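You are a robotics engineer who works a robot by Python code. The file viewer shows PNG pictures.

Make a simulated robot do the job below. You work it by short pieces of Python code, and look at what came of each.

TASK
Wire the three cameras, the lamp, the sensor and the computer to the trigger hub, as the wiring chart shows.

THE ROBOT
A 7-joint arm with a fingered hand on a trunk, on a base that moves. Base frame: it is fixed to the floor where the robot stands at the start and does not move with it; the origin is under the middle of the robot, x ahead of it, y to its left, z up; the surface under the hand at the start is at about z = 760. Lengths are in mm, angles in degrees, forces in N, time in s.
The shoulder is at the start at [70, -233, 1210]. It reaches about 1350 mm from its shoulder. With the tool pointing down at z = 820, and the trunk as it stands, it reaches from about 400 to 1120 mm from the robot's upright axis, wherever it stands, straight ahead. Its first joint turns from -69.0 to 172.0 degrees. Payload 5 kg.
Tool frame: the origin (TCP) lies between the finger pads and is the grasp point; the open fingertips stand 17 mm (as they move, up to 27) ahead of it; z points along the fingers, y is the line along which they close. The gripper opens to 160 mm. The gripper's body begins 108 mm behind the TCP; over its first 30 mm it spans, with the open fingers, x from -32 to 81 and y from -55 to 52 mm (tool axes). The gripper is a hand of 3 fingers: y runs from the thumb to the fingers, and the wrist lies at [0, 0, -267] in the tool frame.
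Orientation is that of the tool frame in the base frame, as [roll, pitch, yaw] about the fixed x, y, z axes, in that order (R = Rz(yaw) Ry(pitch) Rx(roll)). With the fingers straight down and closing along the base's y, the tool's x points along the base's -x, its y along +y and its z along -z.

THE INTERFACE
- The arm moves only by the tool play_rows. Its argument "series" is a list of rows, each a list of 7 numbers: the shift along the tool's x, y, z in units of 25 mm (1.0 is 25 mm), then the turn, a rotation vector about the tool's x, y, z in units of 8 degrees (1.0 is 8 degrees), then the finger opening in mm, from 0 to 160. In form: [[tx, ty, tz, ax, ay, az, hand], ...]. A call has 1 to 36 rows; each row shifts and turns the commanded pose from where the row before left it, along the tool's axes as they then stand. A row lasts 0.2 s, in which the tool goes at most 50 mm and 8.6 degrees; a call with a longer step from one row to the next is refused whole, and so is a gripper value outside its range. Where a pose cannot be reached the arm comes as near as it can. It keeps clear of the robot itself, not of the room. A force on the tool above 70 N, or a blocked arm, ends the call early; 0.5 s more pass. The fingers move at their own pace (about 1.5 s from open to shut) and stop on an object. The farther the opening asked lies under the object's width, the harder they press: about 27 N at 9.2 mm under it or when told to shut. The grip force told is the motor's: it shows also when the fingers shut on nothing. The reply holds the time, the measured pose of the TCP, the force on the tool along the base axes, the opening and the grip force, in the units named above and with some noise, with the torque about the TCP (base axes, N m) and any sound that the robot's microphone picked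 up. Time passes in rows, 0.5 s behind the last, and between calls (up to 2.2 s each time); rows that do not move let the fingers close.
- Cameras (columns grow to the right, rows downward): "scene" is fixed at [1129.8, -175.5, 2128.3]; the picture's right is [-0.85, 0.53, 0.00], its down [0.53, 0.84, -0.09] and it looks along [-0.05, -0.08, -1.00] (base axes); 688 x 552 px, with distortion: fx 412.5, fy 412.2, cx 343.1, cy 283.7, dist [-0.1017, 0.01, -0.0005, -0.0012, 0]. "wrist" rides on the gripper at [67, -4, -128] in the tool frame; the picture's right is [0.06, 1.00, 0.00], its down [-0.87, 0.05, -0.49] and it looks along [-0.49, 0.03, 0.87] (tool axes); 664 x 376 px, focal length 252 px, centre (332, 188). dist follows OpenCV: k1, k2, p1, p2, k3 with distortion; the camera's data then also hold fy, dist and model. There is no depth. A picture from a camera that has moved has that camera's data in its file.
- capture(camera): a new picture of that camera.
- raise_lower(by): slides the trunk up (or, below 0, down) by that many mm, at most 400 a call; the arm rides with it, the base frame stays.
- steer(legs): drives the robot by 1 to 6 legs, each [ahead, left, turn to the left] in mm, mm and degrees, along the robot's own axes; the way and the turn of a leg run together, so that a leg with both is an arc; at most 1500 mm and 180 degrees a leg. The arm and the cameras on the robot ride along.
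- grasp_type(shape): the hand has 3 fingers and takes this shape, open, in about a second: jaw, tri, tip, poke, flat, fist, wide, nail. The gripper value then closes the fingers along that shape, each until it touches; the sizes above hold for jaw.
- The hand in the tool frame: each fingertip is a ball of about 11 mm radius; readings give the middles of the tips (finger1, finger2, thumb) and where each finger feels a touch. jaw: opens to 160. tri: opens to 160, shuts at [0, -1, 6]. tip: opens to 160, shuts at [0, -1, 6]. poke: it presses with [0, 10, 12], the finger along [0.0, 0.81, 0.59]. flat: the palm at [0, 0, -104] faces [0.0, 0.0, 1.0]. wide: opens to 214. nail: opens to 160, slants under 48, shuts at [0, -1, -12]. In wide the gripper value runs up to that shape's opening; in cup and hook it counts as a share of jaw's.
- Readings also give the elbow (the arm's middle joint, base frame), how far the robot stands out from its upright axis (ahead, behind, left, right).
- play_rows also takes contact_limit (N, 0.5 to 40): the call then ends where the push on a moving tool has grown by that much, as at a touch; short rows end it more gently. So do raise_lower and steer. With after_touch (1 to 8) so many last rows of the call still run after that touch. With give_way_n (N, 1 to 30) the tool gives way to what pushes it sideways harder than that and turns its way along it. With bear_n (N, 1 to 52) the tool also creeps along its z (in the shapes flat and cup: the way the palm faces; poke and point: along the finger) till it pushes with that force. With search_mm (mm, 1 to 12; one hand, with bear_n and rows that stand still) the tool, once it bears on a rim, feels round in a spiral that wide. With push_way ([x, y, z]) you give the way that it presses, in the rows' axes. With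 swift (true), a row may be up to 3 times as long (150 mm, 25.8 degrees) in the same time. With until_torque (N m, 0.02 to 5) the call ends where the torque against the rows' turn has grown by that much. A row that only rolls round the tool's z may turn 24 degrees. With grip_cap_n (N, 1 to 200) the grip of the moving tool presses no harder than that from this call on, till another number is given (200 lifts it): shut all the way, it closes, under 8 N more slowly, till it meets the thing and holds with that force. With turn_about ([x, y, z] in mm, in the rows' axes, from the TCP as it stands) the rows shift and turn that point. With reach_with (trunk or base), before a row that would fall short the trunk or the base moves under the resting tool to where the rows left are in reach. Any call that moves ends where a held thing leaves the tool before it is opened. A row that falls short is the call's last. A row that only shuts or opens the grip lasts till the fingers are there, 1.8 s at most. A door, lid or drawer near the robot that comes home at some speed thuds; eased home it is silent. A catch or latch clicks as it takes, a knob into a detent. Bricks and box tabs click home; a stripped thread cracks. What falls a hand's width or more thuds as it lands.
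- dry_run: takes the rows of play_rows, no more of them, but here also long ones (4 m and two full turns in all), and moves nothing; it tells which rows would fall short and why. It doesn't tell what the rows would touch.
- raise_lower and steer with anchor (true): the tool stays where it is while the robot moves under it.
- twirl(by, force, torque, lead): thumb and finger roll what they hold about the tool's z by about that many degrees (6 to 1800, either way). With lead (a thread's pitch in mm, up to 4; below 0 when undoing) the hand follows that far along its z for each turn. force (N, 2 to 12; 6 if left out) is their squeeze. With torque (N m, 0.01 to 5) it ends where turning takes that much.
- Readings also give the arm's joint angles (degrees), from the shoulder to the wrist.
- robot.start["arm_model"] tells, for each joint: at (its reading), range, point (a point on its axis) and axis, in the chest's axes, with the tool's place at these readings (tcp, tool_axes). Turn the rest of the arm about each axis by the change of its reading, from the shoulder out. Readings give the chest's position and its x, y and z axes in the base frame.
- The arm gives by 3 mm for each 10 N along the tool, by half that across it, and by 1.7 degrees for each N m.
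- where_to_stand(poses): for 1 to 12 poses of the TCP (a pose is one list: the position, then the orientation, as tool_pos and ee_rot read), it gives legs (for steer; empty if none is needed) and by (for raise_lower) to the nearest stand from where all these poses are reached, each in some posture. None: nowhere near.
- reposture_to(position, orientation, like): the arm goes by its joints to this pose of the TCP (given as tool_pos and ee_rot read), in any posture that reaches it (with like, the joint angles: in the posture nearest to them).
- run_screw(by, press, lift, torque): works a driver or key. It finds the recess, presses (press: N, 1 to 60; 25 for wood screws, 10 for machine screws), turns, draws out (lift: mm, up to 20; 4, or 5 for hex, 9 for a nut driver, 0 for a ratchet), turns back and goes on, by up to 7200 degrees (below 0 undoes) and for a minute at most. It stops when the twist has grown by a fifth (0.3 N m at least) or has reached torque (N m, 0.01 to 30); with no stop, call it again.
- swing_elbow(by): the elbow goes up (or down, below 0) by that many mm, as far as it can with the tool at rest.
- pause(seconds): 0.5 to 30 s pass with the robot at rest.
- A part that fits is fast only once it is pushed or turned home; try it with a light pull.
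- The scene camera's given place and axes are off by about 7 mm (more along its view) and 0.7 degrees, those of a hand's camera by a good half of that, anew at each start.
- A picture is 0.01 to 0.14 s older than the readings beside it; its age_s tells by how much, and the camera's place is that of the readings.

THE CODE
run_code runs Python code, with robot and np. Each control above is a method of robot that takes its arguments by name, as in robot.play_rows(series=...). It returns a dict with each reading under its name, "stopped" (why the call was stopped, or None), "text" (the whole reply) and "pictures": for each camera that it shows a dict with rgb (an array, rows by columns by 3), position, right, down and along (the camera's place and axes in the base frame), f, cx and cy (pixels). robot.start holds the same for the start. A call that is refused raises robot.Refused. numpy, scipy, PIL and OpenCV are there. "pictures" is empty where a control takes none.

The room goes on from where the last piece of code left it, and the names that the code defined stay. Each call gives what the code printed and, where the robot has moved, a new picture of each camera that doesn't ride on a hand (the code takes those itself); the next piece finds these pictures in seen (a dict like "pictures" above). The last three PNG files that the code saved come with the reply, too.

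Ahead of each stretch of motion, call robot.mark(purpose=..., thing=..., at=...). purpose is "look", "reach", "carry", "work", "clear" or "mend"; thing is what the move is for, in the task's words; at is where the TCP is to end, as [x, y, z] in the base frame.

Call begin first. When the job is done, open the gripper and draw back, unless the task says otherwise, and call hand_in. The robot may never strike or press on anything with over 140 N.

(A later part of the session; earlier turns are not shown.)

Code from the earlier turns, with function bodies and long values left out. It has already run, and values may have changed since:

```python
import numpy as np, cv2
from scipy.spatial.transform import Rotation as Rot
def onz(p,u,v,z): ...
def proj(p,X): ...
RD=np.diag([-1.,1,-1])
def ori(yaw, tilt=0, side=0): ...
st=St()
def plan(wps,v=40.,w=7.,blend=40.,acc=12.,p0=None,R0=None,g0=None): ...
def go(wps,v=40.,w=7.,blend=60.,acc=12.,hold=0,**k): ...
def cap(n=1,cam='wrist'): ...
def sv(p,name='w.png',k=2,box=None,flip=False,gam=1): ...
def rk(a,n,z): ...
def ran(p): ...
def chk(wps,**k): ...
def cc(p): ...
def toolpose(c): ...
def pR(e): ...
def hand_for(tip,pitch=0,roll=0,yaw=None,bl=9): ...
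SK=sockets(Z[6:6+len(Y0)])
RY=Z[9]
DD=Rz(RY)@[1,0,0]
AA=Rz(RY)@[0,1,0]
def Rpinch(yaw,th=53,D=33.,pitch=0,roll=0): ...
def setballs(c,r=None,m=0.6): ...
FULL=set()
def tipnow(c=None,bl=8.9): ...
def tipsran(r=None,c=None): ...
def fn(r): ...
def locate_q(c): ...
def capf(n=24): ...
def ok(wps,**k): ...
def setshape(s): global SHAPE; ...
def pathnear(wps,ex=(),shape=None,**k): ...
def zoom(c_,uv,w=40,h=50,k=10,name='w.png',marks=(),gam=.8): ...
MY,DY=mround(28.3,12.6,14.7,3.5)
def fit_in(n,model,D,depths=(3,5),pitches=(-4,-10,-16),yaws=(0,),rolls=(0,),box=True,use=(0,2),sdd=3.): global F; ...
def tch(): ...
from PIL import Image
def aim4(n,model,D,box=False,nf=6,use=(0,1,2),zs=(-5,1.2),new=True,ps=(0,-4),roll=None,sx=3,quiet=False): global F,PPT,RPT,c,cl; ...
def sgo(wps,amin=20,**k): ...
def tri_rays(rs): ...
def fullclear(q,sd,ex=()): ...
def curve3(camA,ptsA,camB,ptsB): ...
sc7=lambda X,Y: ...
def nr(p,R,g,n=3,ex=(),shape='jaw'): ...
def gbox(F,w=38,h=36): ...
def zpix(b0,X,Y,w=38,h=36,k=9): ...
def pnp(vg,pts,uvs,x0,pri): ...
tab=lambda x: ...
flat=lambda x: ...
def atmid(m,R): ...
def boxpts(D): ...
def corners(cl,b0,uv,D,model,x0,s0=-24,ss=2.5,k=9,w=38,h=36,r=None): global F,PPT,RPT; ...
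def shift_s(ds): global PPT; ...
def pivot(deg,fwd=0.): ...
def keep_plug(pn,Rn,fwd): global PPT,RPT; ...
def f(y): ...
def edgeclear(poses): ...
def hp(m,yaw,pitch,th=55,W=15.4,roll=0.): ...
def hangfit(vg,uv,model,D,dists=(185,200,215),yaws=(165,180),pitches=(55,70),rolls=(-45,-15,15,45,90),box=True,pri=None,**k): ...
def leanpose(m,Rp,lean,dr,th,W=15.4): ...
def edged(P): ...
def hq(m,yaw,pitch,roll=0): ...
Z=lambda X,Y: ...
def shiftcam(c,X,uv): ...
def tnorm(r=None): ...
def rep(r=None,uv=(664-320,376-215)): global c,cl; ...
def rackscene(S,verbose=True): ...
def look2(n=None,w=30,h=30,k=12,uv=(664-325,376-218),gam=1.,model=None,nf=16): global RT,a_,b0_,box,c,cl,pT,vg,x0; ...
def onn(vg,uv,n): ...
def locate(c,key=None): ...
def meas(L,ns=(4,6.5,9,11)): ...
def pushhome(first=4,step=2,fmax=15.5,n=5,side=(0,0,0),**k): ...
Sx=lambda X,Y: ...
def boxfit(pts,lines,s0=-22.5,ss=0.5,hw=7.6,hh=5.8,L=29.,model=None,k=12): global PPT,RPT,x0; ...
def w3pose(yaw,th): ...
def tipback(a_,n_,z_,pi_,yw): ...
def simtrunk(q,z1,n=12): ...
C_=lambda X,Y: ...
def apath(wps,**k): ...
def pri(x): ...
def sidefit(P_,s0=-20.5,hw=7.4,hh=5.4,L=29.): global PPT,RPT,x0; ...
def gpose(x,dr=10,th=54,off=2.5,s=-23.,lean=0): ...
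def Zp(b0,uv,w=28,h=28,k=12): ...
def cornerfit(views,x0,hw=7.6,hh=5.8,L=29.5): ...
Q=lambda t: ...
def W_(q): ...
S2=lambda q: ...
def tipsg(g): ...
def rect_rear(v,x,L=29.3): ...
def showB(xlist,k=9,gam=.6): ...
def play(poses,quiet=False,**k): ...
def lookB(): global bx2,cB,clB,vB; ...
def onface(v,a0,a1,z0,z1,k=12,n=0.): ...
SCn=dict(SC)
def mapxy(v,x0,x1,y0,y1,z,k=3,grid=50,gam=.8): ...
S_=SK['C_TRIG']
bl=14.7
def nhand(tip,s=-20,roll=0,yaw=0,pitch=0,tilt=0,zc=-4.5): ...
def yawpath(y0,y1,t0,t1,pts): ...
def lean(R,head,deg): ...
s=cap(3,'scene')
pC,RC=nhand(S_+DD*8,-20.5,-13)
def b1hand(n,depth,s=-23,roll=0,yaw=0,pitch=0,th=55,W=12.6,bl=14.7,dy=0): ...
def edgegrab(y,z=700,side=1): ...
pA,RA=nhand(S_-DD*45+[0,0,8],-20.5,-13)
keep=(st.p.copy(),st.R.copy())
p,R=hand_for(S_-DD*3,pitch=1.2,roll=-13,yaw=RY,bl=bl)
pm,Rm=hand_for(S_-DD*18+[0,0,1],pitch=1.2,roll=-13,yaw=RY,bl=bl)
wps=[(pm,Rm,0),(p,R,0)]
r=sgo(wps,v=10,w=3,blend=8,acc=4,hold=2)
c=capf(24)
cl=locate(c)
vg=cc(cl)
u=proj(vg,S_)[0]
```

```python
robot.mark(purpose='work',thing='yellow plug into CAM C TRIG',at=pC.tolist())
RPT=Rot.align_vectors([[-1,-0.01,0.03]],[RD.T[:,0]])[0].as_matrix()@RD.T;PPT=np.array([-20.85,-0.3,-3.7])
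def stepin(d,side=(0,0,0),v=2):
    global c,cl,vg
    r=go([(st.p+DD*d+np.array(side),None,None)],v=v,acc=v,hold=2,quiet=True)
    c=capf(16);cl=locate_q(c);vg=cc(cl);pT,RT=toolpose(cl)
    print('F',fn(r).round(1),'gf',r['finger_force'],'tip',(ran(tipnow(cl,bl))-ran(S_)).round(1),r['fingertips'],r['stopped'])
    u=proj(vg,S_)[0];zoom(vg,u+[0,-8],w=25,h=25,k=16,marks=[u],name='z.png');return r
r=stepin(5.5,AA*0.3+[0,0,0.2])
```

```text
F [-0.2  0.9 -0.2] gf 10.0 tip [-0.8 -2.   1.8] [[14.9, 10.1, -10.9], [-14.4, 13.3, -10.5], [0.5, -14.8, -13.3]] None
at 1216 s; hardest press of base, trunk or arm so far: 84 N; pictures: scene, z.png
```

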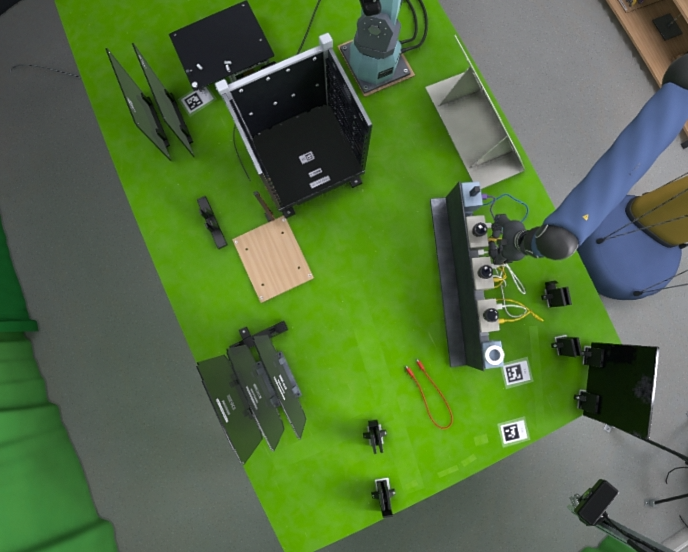

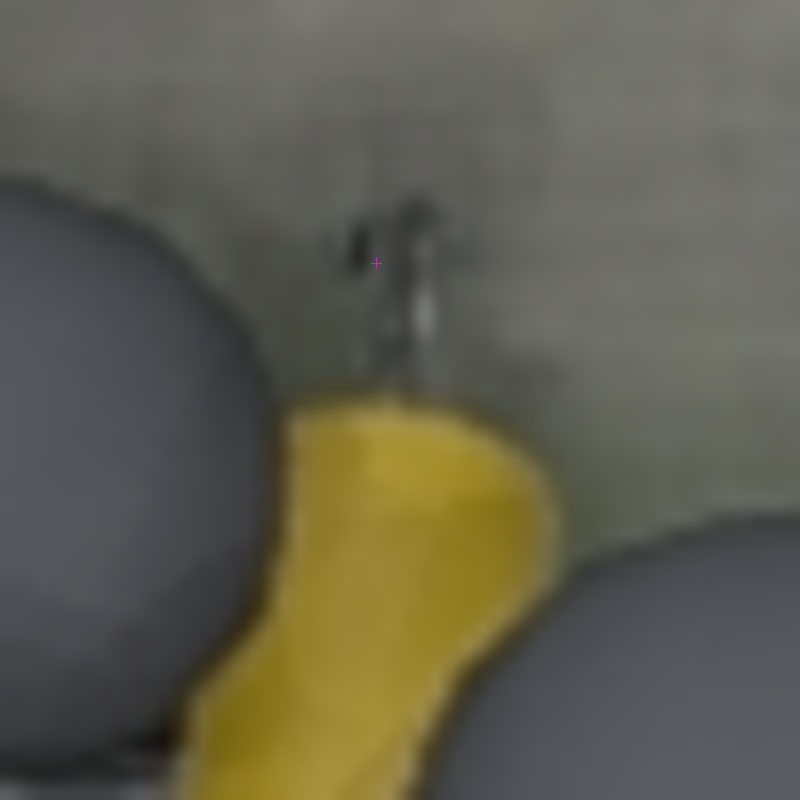

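```python
c=capf(60);cl=locate_q(c);vg=cc(cl);u=proj(vg,S_)[0];print(u)
im=c['rgbf'][int(u[1])-16:int(u[1])+12,int(u[0])-14:int(u[0])+14]
im=np.clip((im-10)/130,0,1)*255
Image.fromarray(im.astype(np.uint8)).resize((840,840),Image.BICUBIC).rotate(180).save('z.png')
r=robot.pause(seconds=0.5);print(fn(r),r['moment'])
```

```text
[331.96 225.  ]
[-0.41  2.86 -0.11] [-0.01, 0.02, -0.01]
at 1217 s; hardest press of base, trunk or arm so far: 84 N; pictures: scene, z.png
```

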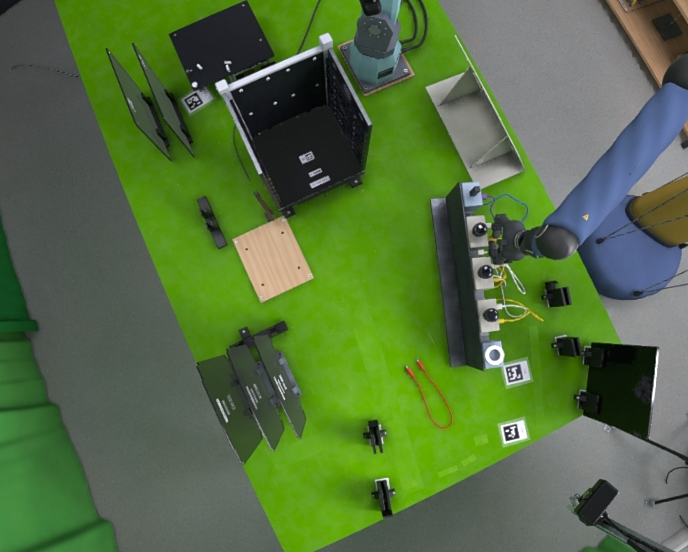

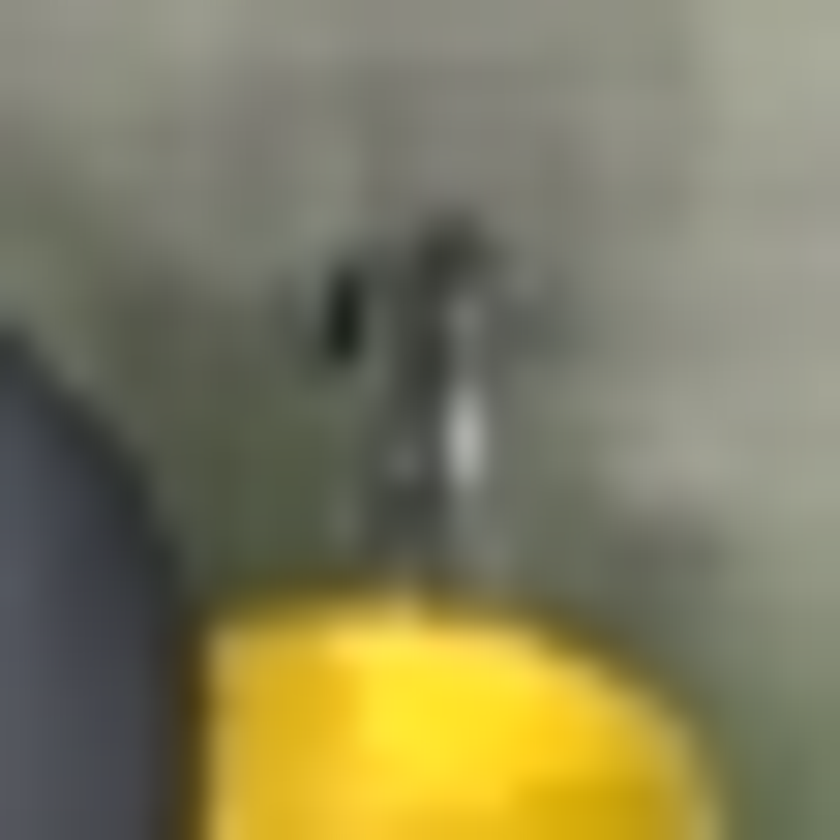

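```python
sh=st.R@np.array([0,0.7,2.5]);print(ran(st.p+sh)-ran(st.p))
r=play([(st.p-DD*2+sh*.3,st.R,0),(st.p-DD*2+sh,st.R,0)],quiet=True)
r=stepin(4.5)
```

```text
[ 0.12 -0.07 -2.59]
F [-0.1  0.9 -0.8] gf 9.8 tip [-1.1 -4.6 -1. ] [[14.9, 10.1, -10.9], [-14.4, 13.3, -10.5], [0.5, -14.8, -13.3]] None
at 1219 s; hardest press of base, trunk or arm so far: 84 N; pictures: scene, z.png
```

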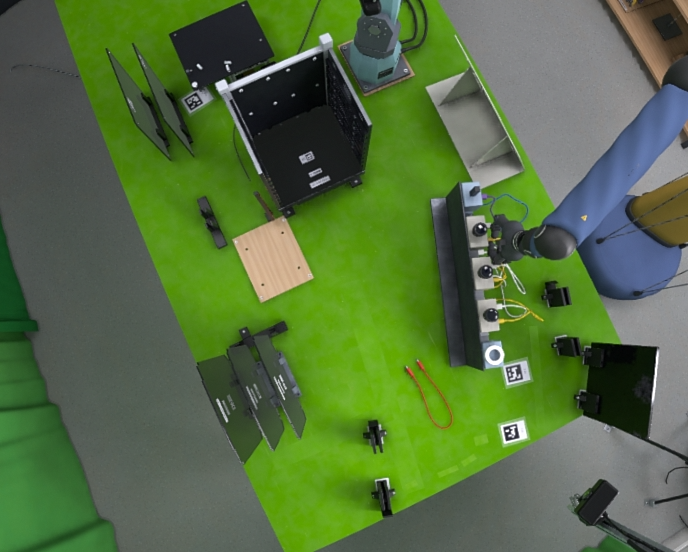

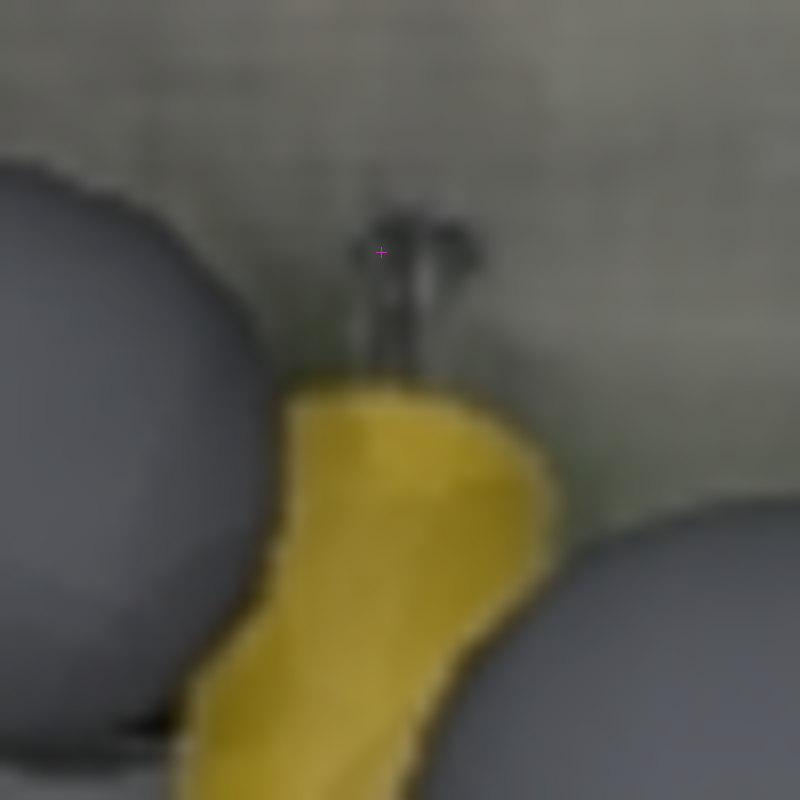

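```python
r=stepin(4.0,-AA*0.3+[0,0,0.1]);print((tipsran(c=cl)-ran(S_)).round(1),r.get('touch'))
```

```text
F [0.1 2.9 0.6] gf 10.1 tip [-0.6 -8.  -1.6] [[14.9, 10.1, -10.9], [-14.4, 13.3, -10.5], [0.5, -14.8, -13.3]] None
[[ 11.   42.6   2.1]
 [ 14.2  13.3   1.8]
 [-12.6  28.3  10.4]] [[9.4, 3.6, -2.2], [-12.1, 4.8, -4.1], [-3.7, -5.6, -3.3]]
at 1220 s; hardest press of base, trunk or arm so far: 84 N; pictures: scene, z.png
```

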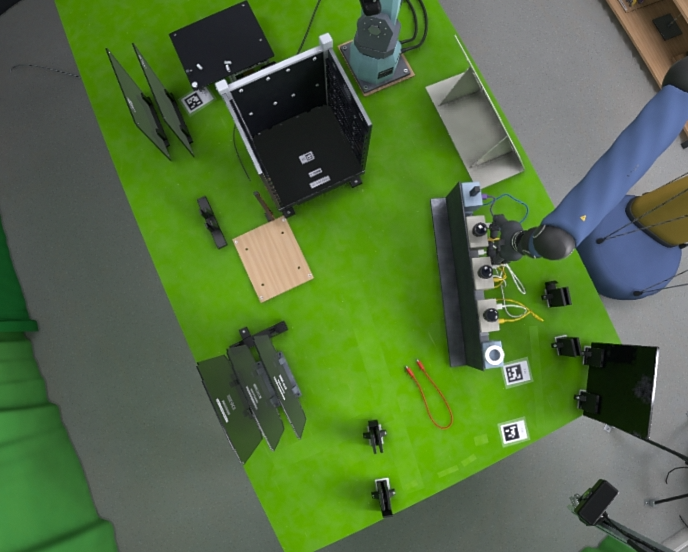

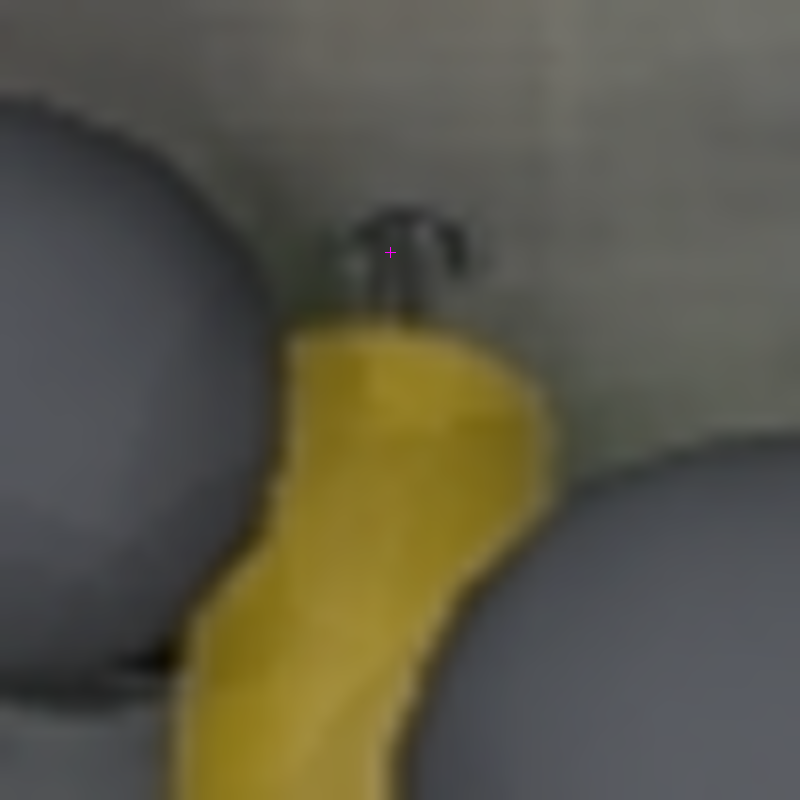

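```python
r=stepin(2.5,[0,0,0.3]);print((tipsran(c=cl)-ran(S_)).round(1),r.get('touch'))
```

```text
F [-1.1  6.1  0.2] gf 10.3 tip [ -0.7 -10.2  -0.4] [[14.9, 10.1, -10.9], [-14.4, 13.3, -10.5], [0.5, -14.8, -13.3]] None
[[ 10.9  40.5   3.2]
 [ 14.2  11.2   2.9]
 [-12.7  26.1  11.6]] [[9.1, 4.0, -1.8], [-11.8, 5.8, -4.0], [-4.8, -6.1, -3.1]]
at 1221 s; hardest press of base, trunk or arm so far: 84 N; pictures: scene, z.png
```

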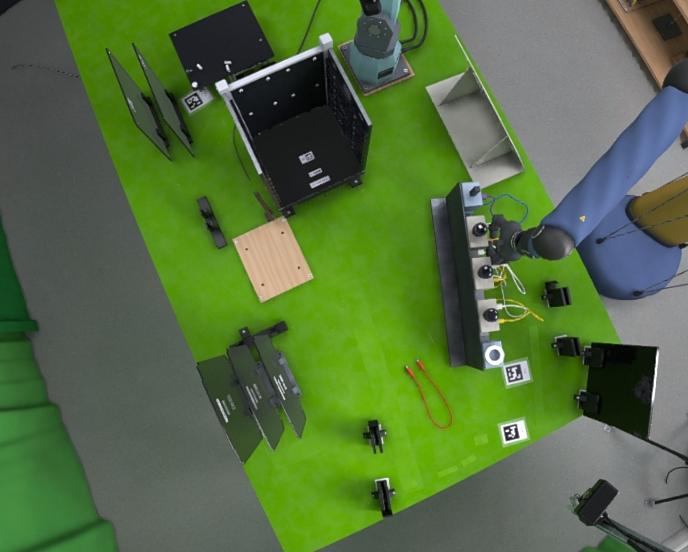

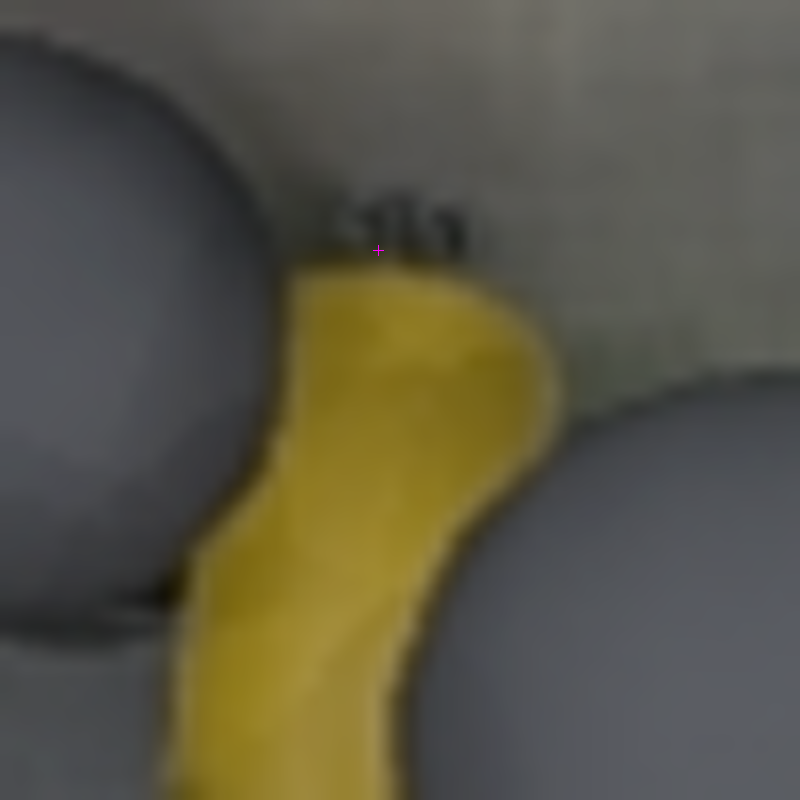

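```python
p0=st.p-DD*3
r=play([(p0,st.R,0),(p0,st.R,15),(p0,st.R,15)],quiet=True)
r=go([(st.p-DD*30,None,None)],v=8,acc=4,hold=1,quiet=True);print(fn(r),r.get('touch'),r['fingertips'])
keep=(st.p.copy(),st.R.copy())
c=capf(24);cl=locate(c);setballs(cl);x=fit_in('C_TRIG',MY,DY,depths=(7,9),pitches=(-2,-6,-10),box=False,rolls=(0,));sv(c,'w.png',2,flip=True)
pT,RT=toolpose(cl);print(ran(pT)-ran(S_),ran(st.p)-ran(S_))
```

```text
[-0.04  0.76  0.  ] None [[15.6, 17.6, -12.0], [-14.9, 17.8, -12.6], [0.0, -20.6, -12.7]]
sockets ['H_T1'] shift [ 0.7   0.02 -0.79 -0.    0.04 -0.  ] res 0.0135
sc 85 front [-103.21    3.97  905.21] ypr [-0.73 -2.42 -0.  ] sd [0.32 0.24 0.31 0.23 0.94 0.01] relief [-102.75   40.24  903.68]
[-0.98 57.   -4.61] [-1.09 57.58 -5.06]
at 1224 s; hardest press of base, trunk or arm so far: 84 N; pictures: scene, f.png, w.png
```

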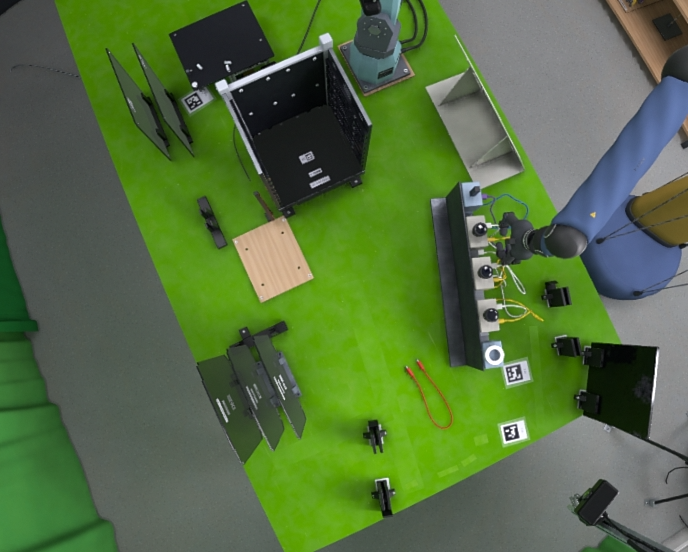

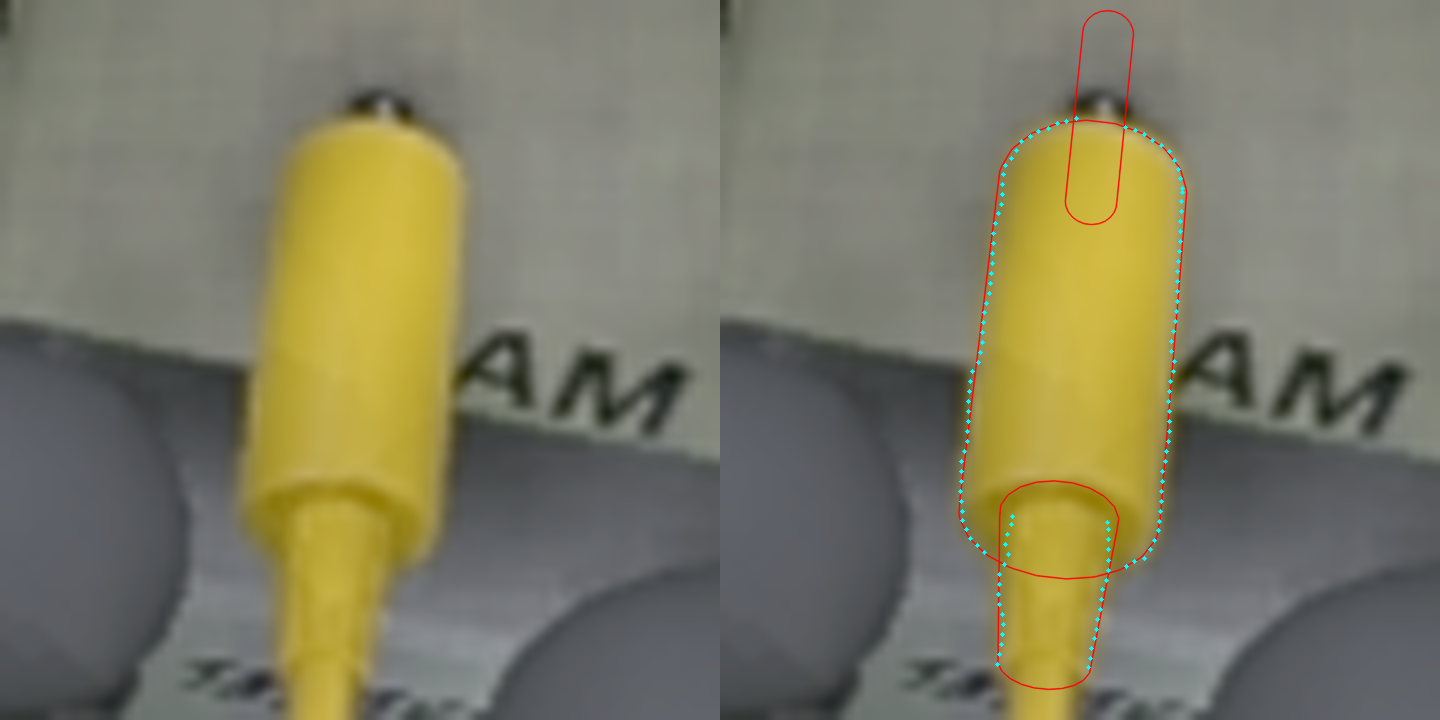

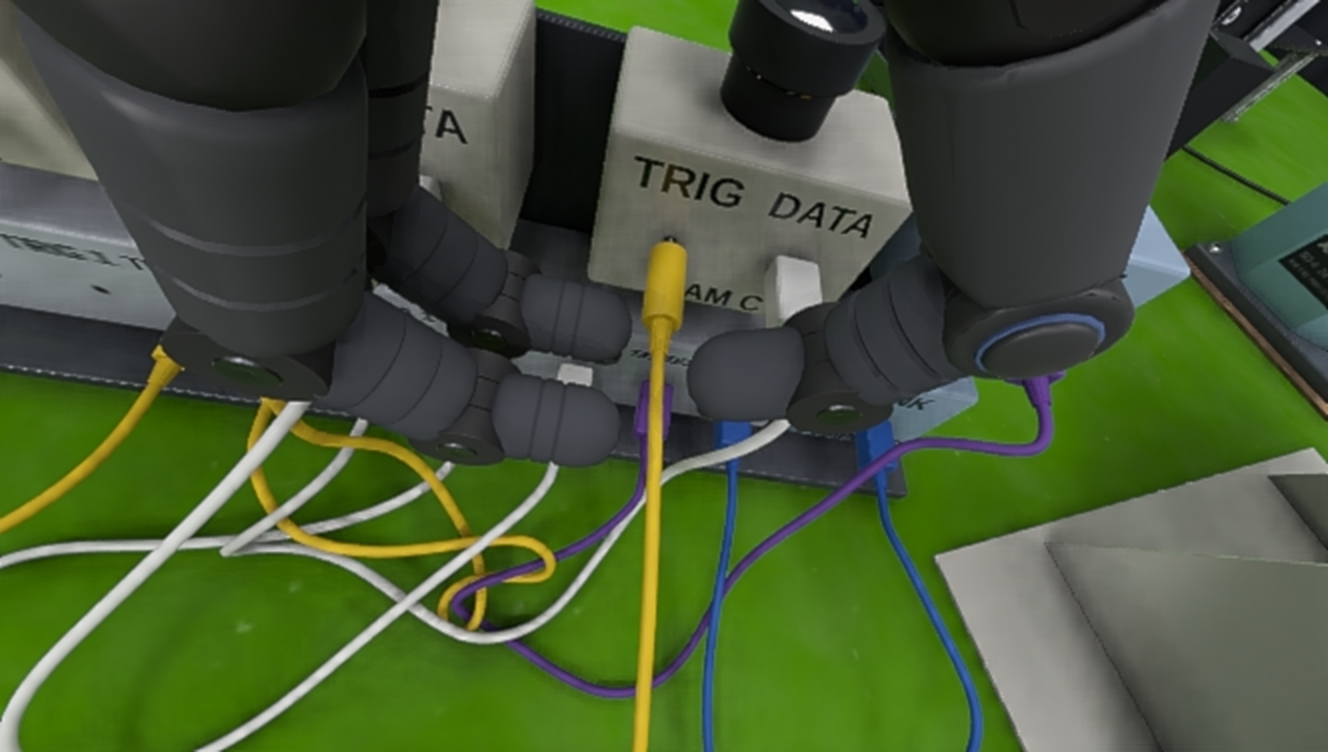

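```python
o=RT.T@(x[:3]+pR(x[3:])@[-28.3,0,0]-pT);print(o)
sh=st.R@np.array([0,o[1]+0.9,0.0])+[0,0,-0.2]
r=play([(st.p+sh,st.R,3.2),(st.p+sh,st.R,3.2)],quiet=True);print(r['fingertips'],r.get('touch'))
r=pushhome(6,2.5,fmax=15.5,n=7)
c=capf(12);sv(c,'w.png',6,box=(290,170,380,270),flip=True)
```

```text
[-24.82   0.65  -1.59]
[[14.9, 13.5, -13.2], [-15.1, 13.7, -11.7], [-0.3, -15.5, -13.7]] None
t 1225.7 F [ 0.1 -0.3 -0.2] gf 0.1 mid [ 2.1 58.9  6.4] f2 [15.  37.   3.1] [None, None, None] None None
t 1226.9 F [-0.  -0.1 -0.1] gf 0.0 mid [ 2.8 56.1  6.3] f2 [15.7 34.2  3. ] [None, None, None] None None
t 1227.8 F [-0.  -0.3 -0.3] gf 0.0 mid [ 2.1 53.7  6.5] f2 [15.  31.8  3.3] [None, None, None] None None
t 1228.7 F [ 0.3 -0.2 -0.1] gf 0.1 mid [ 2.3 51.9  6.3] f2 [15.1 30.   3. ] [None, None, None] None None
t 1229.6 F [-0.2  0.1  0.1] gf 0.0 mid [ 2.6 49.8  5.6] f2 [15.5 27.8  2.4] [None, None, None] None None
t 1230.7 F [-0.   2.8  0.1] gf 0.1 mid [ 1.4 46.9  7.3] f2 [14.4 25.   4. ] [None, None, [4.8, -7.3, -12.3]] None None
t 1231.6 F [-1.4  8.9  0.4] gf 0.1 mid [ 2.2 46.8  5.7] f2 [15.  24.8  2.4] [None, None, [4.9, -6.6, -12.8]] None None
at 1232 s; hardest press of base, trunk or arm so far: 84 N; pictures: scene, w.png
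```

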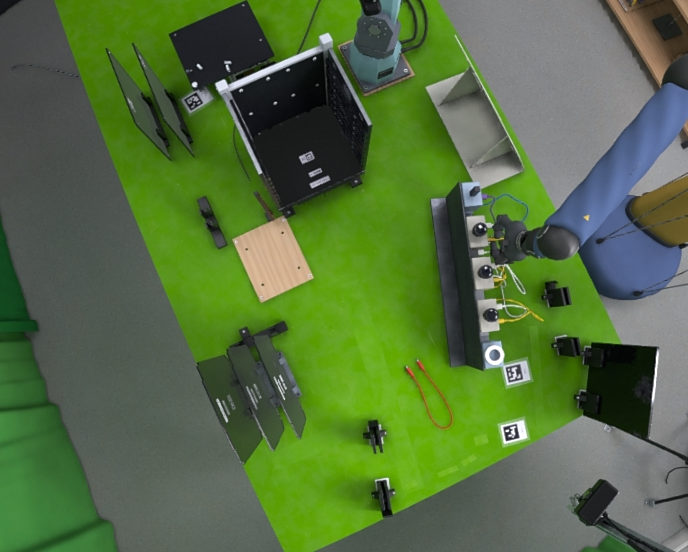

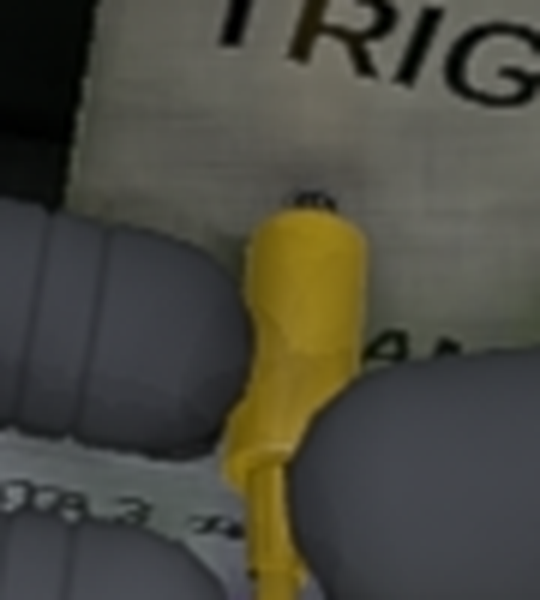

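```python
r=pushhome(2,1.8,fmax=16,n=5,side=AA*0.4)
c=capf(12);sv(c,'w.png',6,box=(290,170,380,270),flip=True,gam=.7)
```

```text
t 1232.5 F [-1.8 11.5  0.3] gf 0.1 mid [ 2.3 45.6  7.1] f2 [15.1 23.7  3.8] [None, None, [5.4, -6.7, -12.6]] None None
t 1233.4 F [-1.8 10.9  0.4] gf 0.0 mid [ 2.1 42.6  6.5] f2 [15.  20.7  3.3] [None, None, [4.5, -6.7, -11.6]] None None
HEARD 1235.1 snap
t 1235.1 F [-2.6 12.2  1.2] gf 0.1 mid [ 2.7 42.1  6.9] f2 [15.2 20.3  3.4] [None, None, [4.4, -6.7, -13.1]] snap None
at 1235 s; hardest press of base, trunk or arm so far: 84 N; pictures: scene, w.png
```

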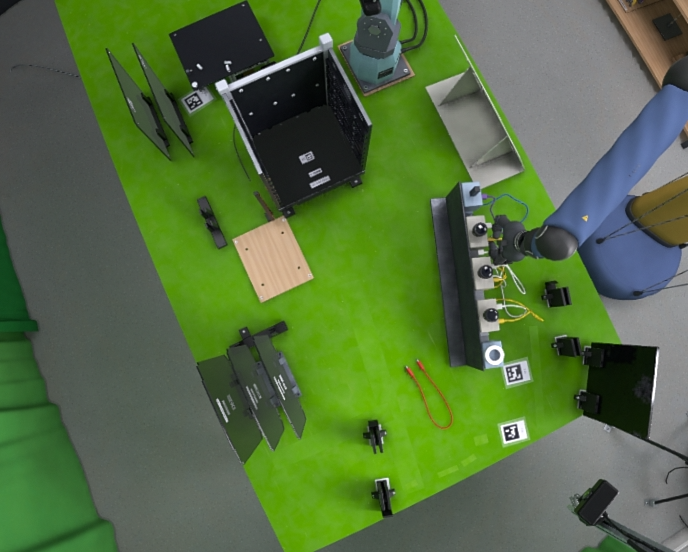

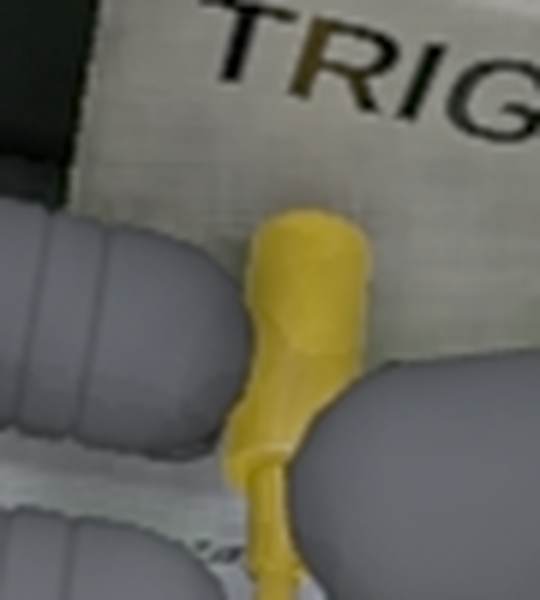

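```python
FULL.add('C_TRIG')
p0=st.p-DD*6.5-AA*1.5
r=play([(st.p-DD*3,st.R,3.2),(p0,st.R,3.2),(p0,st.R,0),(p0,st.R,0)],quiet=True,grip_cap_n=10);print(fn(r),r.get('touch'))
r=go([(st.p-DD*2.0,None,None)],v=2,acc=2,hold=2,quiet=True);print('pull',fn(r))
robot.mark(purpose='clear',thing='yellow plug in CAM C TRIG',at=rk(-60,90,945).tolist())
p0=st.p+DD*1.8
r=play([(p0,st.R,0),(p0,st.R,17),(p0,st.R,17)],quiet=True)
Rv=lean(ori(RY,0,-6),RY,4)
wps=[(st.p-DD*14+[0,0,14],st.R,20),(rk(-92,70,935),Rv,30),(rk(-62,88,940),Rv,90)]
print(pathnear(wps))
r=sgo(wps,v=16,w=5,blend=15,acc=5,hold=2);print(r['joint angles'])
CS1=locate(capf(40));sv(CS1,'w.png',2,flip=True)
Image.fromarray(onface(cc(CS1),60,-180,795,842,k=6)).save('f.png')
```

```text
[ 0.01 -0.03  0.03] [None, [-10.9, 5.2, -1.9], [-7.5, -4.7, -1.4]]
pull [-0.27 -2.21  0.17]
[('C_TRIG', (5.6, 'f2nail')), ('B_DATA', (8.7, 'f21.25')), ('C_DATA', (15.9, 'th0.25')), ('B_TRIG', (37.2, 'f20.5'))]
8 clear (37, 'lens-124') | every row is in reach
arm ((147, 'lens0'), 6, array([ 71.,  65., -89.,  77., -76., -10.,  61.]), array([ 211., -233., 1443.]))
t 1241.8 pos [570.9, -81.1, 939.4] rot [-173.7, 4.3, 153.7] F [0.5, 0.3, 0.2] M [0.0, -0.03, 0.0] w 88.8 gf 0.0 stop None
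[70.9, 65.5, -89.5, 77.7, -75.0, -11.2, 61.0]
sockets [] shift [0. 0. 0. 0. 0. 0.] res None
at 1242 s; hardest press of base, trunk or arm so far: 84 N; pictures: scene, w.png, f.png
```

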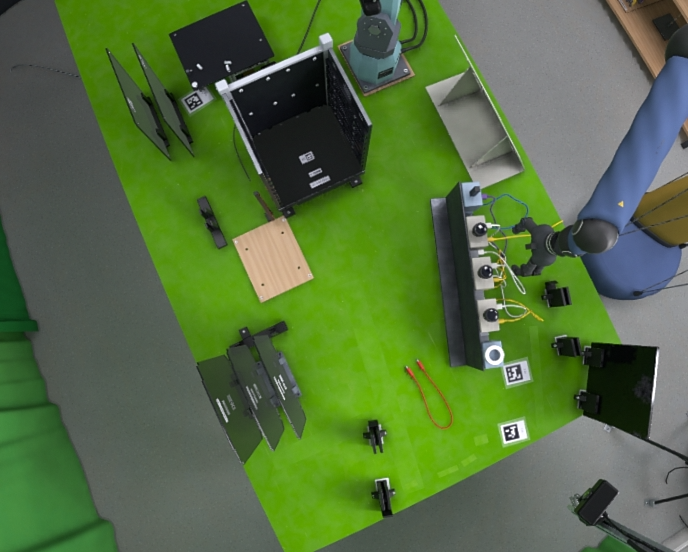

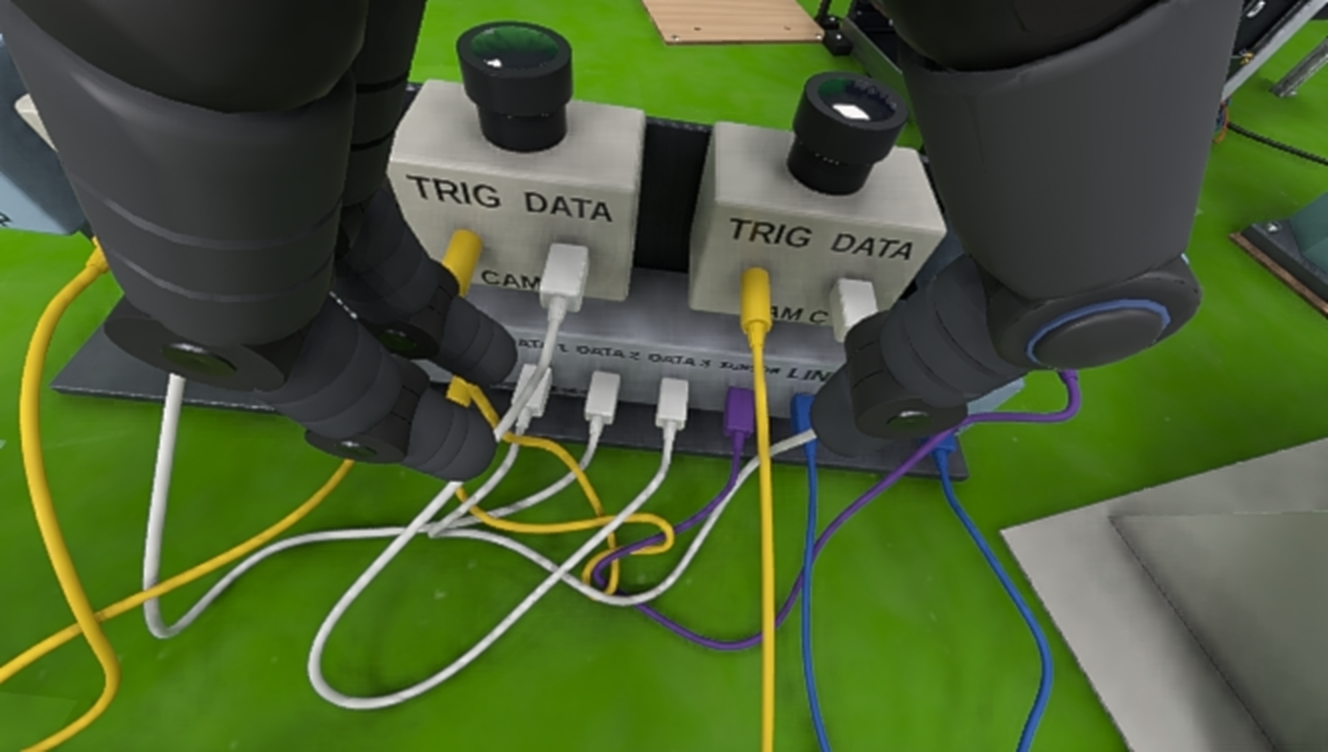

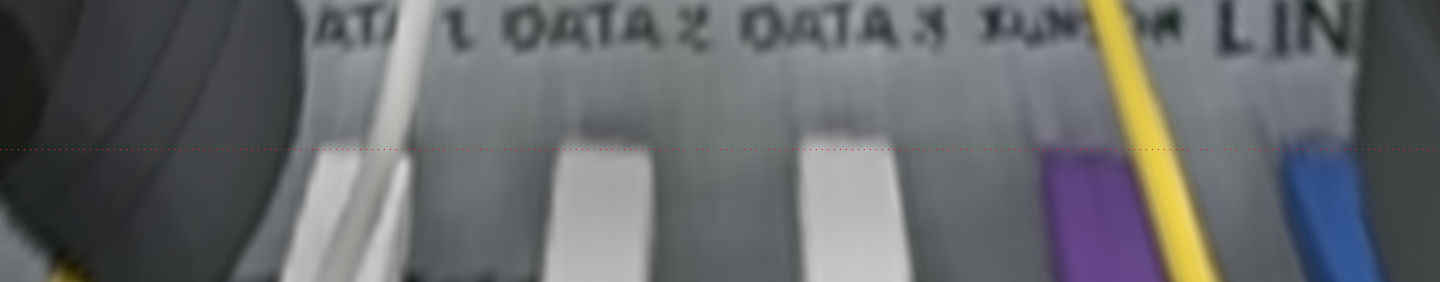

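```python
v=cc(CS1);im=onface(v,60,-180,890,935,k=6)
for z in (912.3,912.8): im[int((935-z)*6),::6]=(255,0,0)
Image.fromarray(im).save('f.png');print(ran(np.array(v['position'])))
print({n:ran(SK[n]).round(1).tolist() for n in SK})
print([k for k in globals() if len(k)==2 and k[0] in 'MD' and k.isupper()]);
for k in ('DP','DB'):
    if k in globals():print(k,globals()[k])
s=cap(4,'scene');SCn['rgb']=s['rgb'];sv(s,'s.png',6,box=(470,170,640,300))
```

```text
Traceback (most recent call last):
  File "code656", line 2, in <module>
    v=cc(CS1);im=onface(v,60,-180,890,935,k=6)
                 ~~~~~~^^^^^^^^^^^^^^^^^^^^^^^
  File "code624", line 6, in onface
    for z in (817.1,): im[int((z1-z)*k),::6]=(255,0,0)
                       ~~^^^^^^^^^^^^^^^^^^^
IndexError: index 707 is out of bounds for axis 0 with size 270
at 1242 s; hardest press of base, trunk or arm so far: 84 N; pictures: none, as the robot has not moved
```

```python
def onface(v,a0,a1,z0,z1,k=12,n=0.,zl=()):
    A,Z=np.meshgrid(np.linspace(a0,a1,int(abs(a1-a0)*k)),np.linspace(z1,z0,int((z1-z0)*k)))
    P=rk(0,n,0)+A[...,None]*AA+Z[...,None]*np.array([0,0,1.]);U=proj(v,P.reshape(-1,3)).reshape(A.shape+(2,)).astype(np.float32)
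    im=cv2.remap(np.asarray(v.get('rgbf',v['rgb']),np.float32),U[...,0],U[...,1],cv2.INTER_CUBIC);im=(255*(np.clip(im,0,255)/255)**.8).astype(np.uint8).copy()
    for z in zl: im[int((z1-z)*k),::6]=(255,0,0)
    return im
v=cc(CS1);im=onface(v,60,-180,890,940,k=6,zl=(912.3,))
Image.fromarray(im).save('f.png');print(ran(np.array(v['position'])))
print({n:ran(SK[n]).round(1).tolist() for n in SK})
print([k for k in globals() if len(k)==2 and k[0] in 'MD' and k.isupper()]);
for k in ('DP','DB'):
    if k in globals():print(k,globals()[k])
s=cap(4,'scene');SCn['rgb']=s['rgb'];sv(s,'s.png',6,box=(470,170,640,300))
```

```text
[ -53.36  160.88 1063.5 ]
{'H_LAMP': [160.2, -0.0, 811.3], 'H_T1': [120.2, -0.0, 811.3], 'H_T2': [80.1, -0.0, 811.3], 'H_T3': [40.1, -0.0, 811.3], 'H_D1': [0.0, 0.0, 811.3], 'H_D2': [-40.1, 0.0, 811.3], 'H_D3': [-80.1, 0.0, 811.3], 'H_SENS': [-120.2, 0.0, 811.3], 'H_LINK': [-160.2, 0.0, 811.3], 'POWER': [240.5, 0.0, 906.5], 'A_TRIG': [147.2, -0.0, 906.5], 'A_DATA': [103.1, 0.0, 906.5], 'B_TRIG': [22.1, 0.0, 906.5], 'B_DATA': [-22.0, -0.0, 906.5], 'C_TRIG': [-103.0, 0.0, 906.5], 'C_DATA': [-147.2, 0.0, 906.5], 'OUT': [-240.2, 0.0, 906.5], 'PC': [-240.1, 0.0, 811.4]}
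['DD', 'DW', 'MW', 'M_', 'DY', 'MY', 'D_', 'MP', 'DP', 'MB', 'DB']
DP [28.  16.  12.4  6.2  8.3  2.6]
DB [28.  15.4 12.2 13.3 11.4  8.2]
at 1242 s; hardest press of base, trunk or arm so far: 84 N; pictures: f.png, s.png
```

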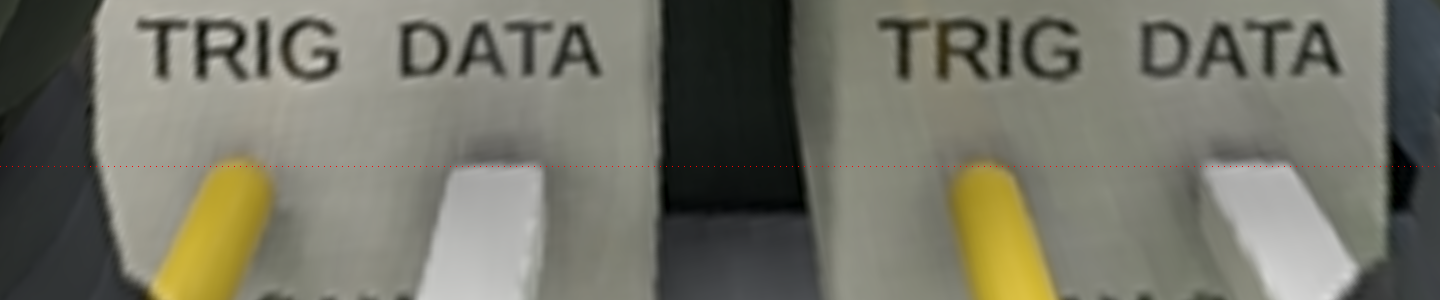

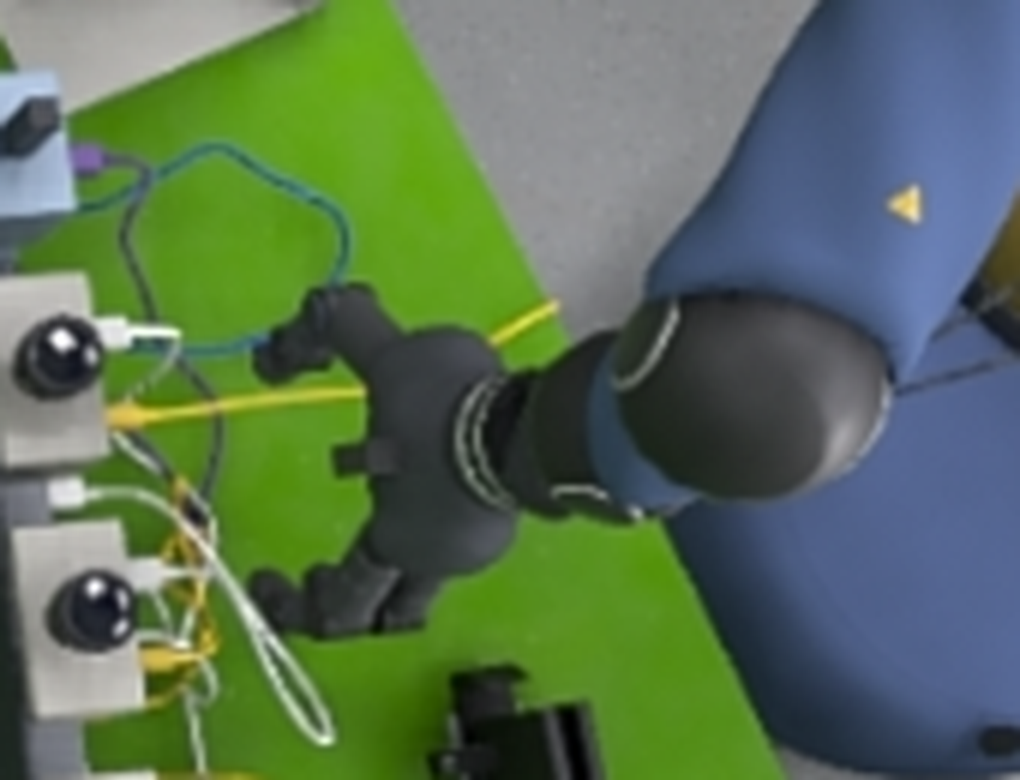

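```python
print(onz(SCn,470+545/6,170+310/6,762))
def edgegrab(y,z=700,dx=24,pitch=78,yaw=173,roll=0,th=54):
    Rp=pR([yaw,pitch,roll]);m=np.array([296.8+.115*y-dx,y,z]);R=Rp@Rpinch(0,th,32);return m-R@np.array([7.5,0,5.6]),R
for ro in (0,-15,-30):
    pE,RE_=edgegrab(-75,roll=ro)
    pV=pE-RE_[:,2]*75+[-15,0,0]
    d=Rot.from_matrix(RE_@st.R.T).as_rotvec();print(np.degrees(np.linalg.norm(d)),d/np.linalg.norm(d))
    Q=lambda t:Rot.from_rotvec(d*t).as_matrix()@st.R
    wps=[(np.array([470,-70,960.]),lean(Q(.15),-10,12),90),(np.array([320,-70,900.]),lean(Q(.65),-10,8),70),(pV,RE_,40)]
    print(ro,edgeclear([(pE,RE_,24)]),apath(wps+[(pE,RE_,24)]));chk(wps+[(pE,RE_,24)])
```

```text
[302.93 -62.99 762.  ]
169.85015902421642 [-0.21  0.1   0.97]
0 (10.1, 'th0.75') ((210, 'lens0'), 9, array([  51.,   73., -120.,  109.,   -7.,  -47., -112.]), array([ 118., -309., 1397.]))
30 clear (108, 'lens0') | every row is in reach
176.55049711797548 [ 0.22 -0.04 -0.97]
-15 (17.8, 'th0.5') ((210, 'lens0'), -54, array([  38.,   77., -108.,  108.,    3.,  -36.,  226.]), array([  77., -339., 1402.]))
31 clear (107, 'lens0') | would fall short: row 20, 21, 22, 23, 24, 25, 26, 27, 28, 29, 30, 31 (row 20: joint 7 at its end (1 is at the shoulder); short by 18.0 mm and 7.0 degrees; another posture of the arm reaches the last pose; with reach_with the robot
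162.96176445442592 [ 0.23  0.01 -0.97]
-30 (14.2, 'f11.25') ((201, 'table'), -39, array([  38.,   79., -110.,  105.,    7.,  -23.,  211.]), array([  68., -348., 1415.]))
29 clear (107, 'lens0') | would fall short: row 20, 21, 22, 23, 24, 25, 26, 27, 28, 29 (row 20: joint 7 at its end (1 is at the shoulder); short by 15.0 mm and 5.0 degrees; another posture of the arm reaches the last pose; with reach_with the robot looks f
at 1242 s; hardest press of base, trunk or arm so far: 84 N; pictures: scene
```

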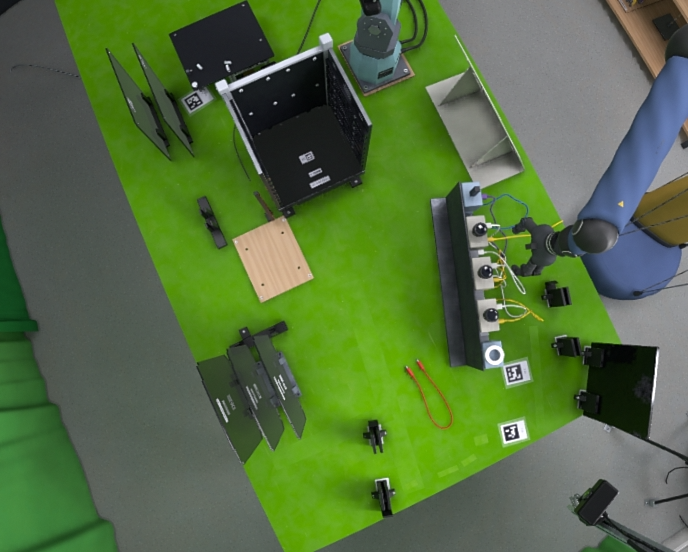

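```python
pE,RE0=edgegrab(-65,roll=0);pE,RE_=edgegrab(-65,roll=-8)
pV=pE-RE_[:,2]*80+[-15,0,0]
robot.mark(purpose='reach',thing='free plug of the CAM C TRIG lead',at=pE.tolist())
d=Rot.from_matrix(RE0@st.R.T).as_rotvec();R00=st.R.copy();Q=lambda t:Rot.from_rotvec(d*t).as_matrix()@R00
r=sgo([(np.array([480,-65,965.]),lean(Q(.15),-10,12),150)],v=35,acc=12,quiet=True)
r=setshape('jaw')
wps=[(np.array([330,-65,910.]),lean(Q(.62),-10,8),90),(pV,RE_,40)]
print(pathnear(wps),edgeclear(plan(wps)))
r=sgo(wps,v=35,w=7.5,blend=60,acc=10,hold=2);print(r['joint angles'],r['elbow'])
CH1=capf(16);sv(CH1,'w.png',2,flip=True)
```

```text
6 clear (109, 'lens0') | every row is in reach
arm ((210, 'lens0'), 9, array([ 71.,  74., -93., 104., -72., -30.,  54.]), array([ 155., -294., 1469.]))
[('table', (-11.0, 'f2nail')), ('holder1', (71.5, 'f20.5')), ('C_DATA', (113.0, 'thnail')), ('OUT', (128.4, 'thnail'))] (43.8, 'thnail')
23 clear (188, 'holder1') | every row is in reach
arm ((293, 'holder1'), 11, array([  50.,   82., -119.,  120.,   -0.,  -47., -127.]), array([  68., -354., 1445.]))
t 1250.3 pos [209.3, -62.5, 775.1] rot [-168.8, -21.9, -30.2] F [-0.7, -0.1, -0.1] M [0.04, 0.05, 0.01] w 40.7 gf 0.1 stop None
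[49.3, 81.1, -119.2, 118.8, 2.0, -46.8, -128.5] [78.1, -360.9, 1439.6]
at 1250 s; hardest press of base, trunk or arm so far: 84 N; pictures: scene, w.png
```

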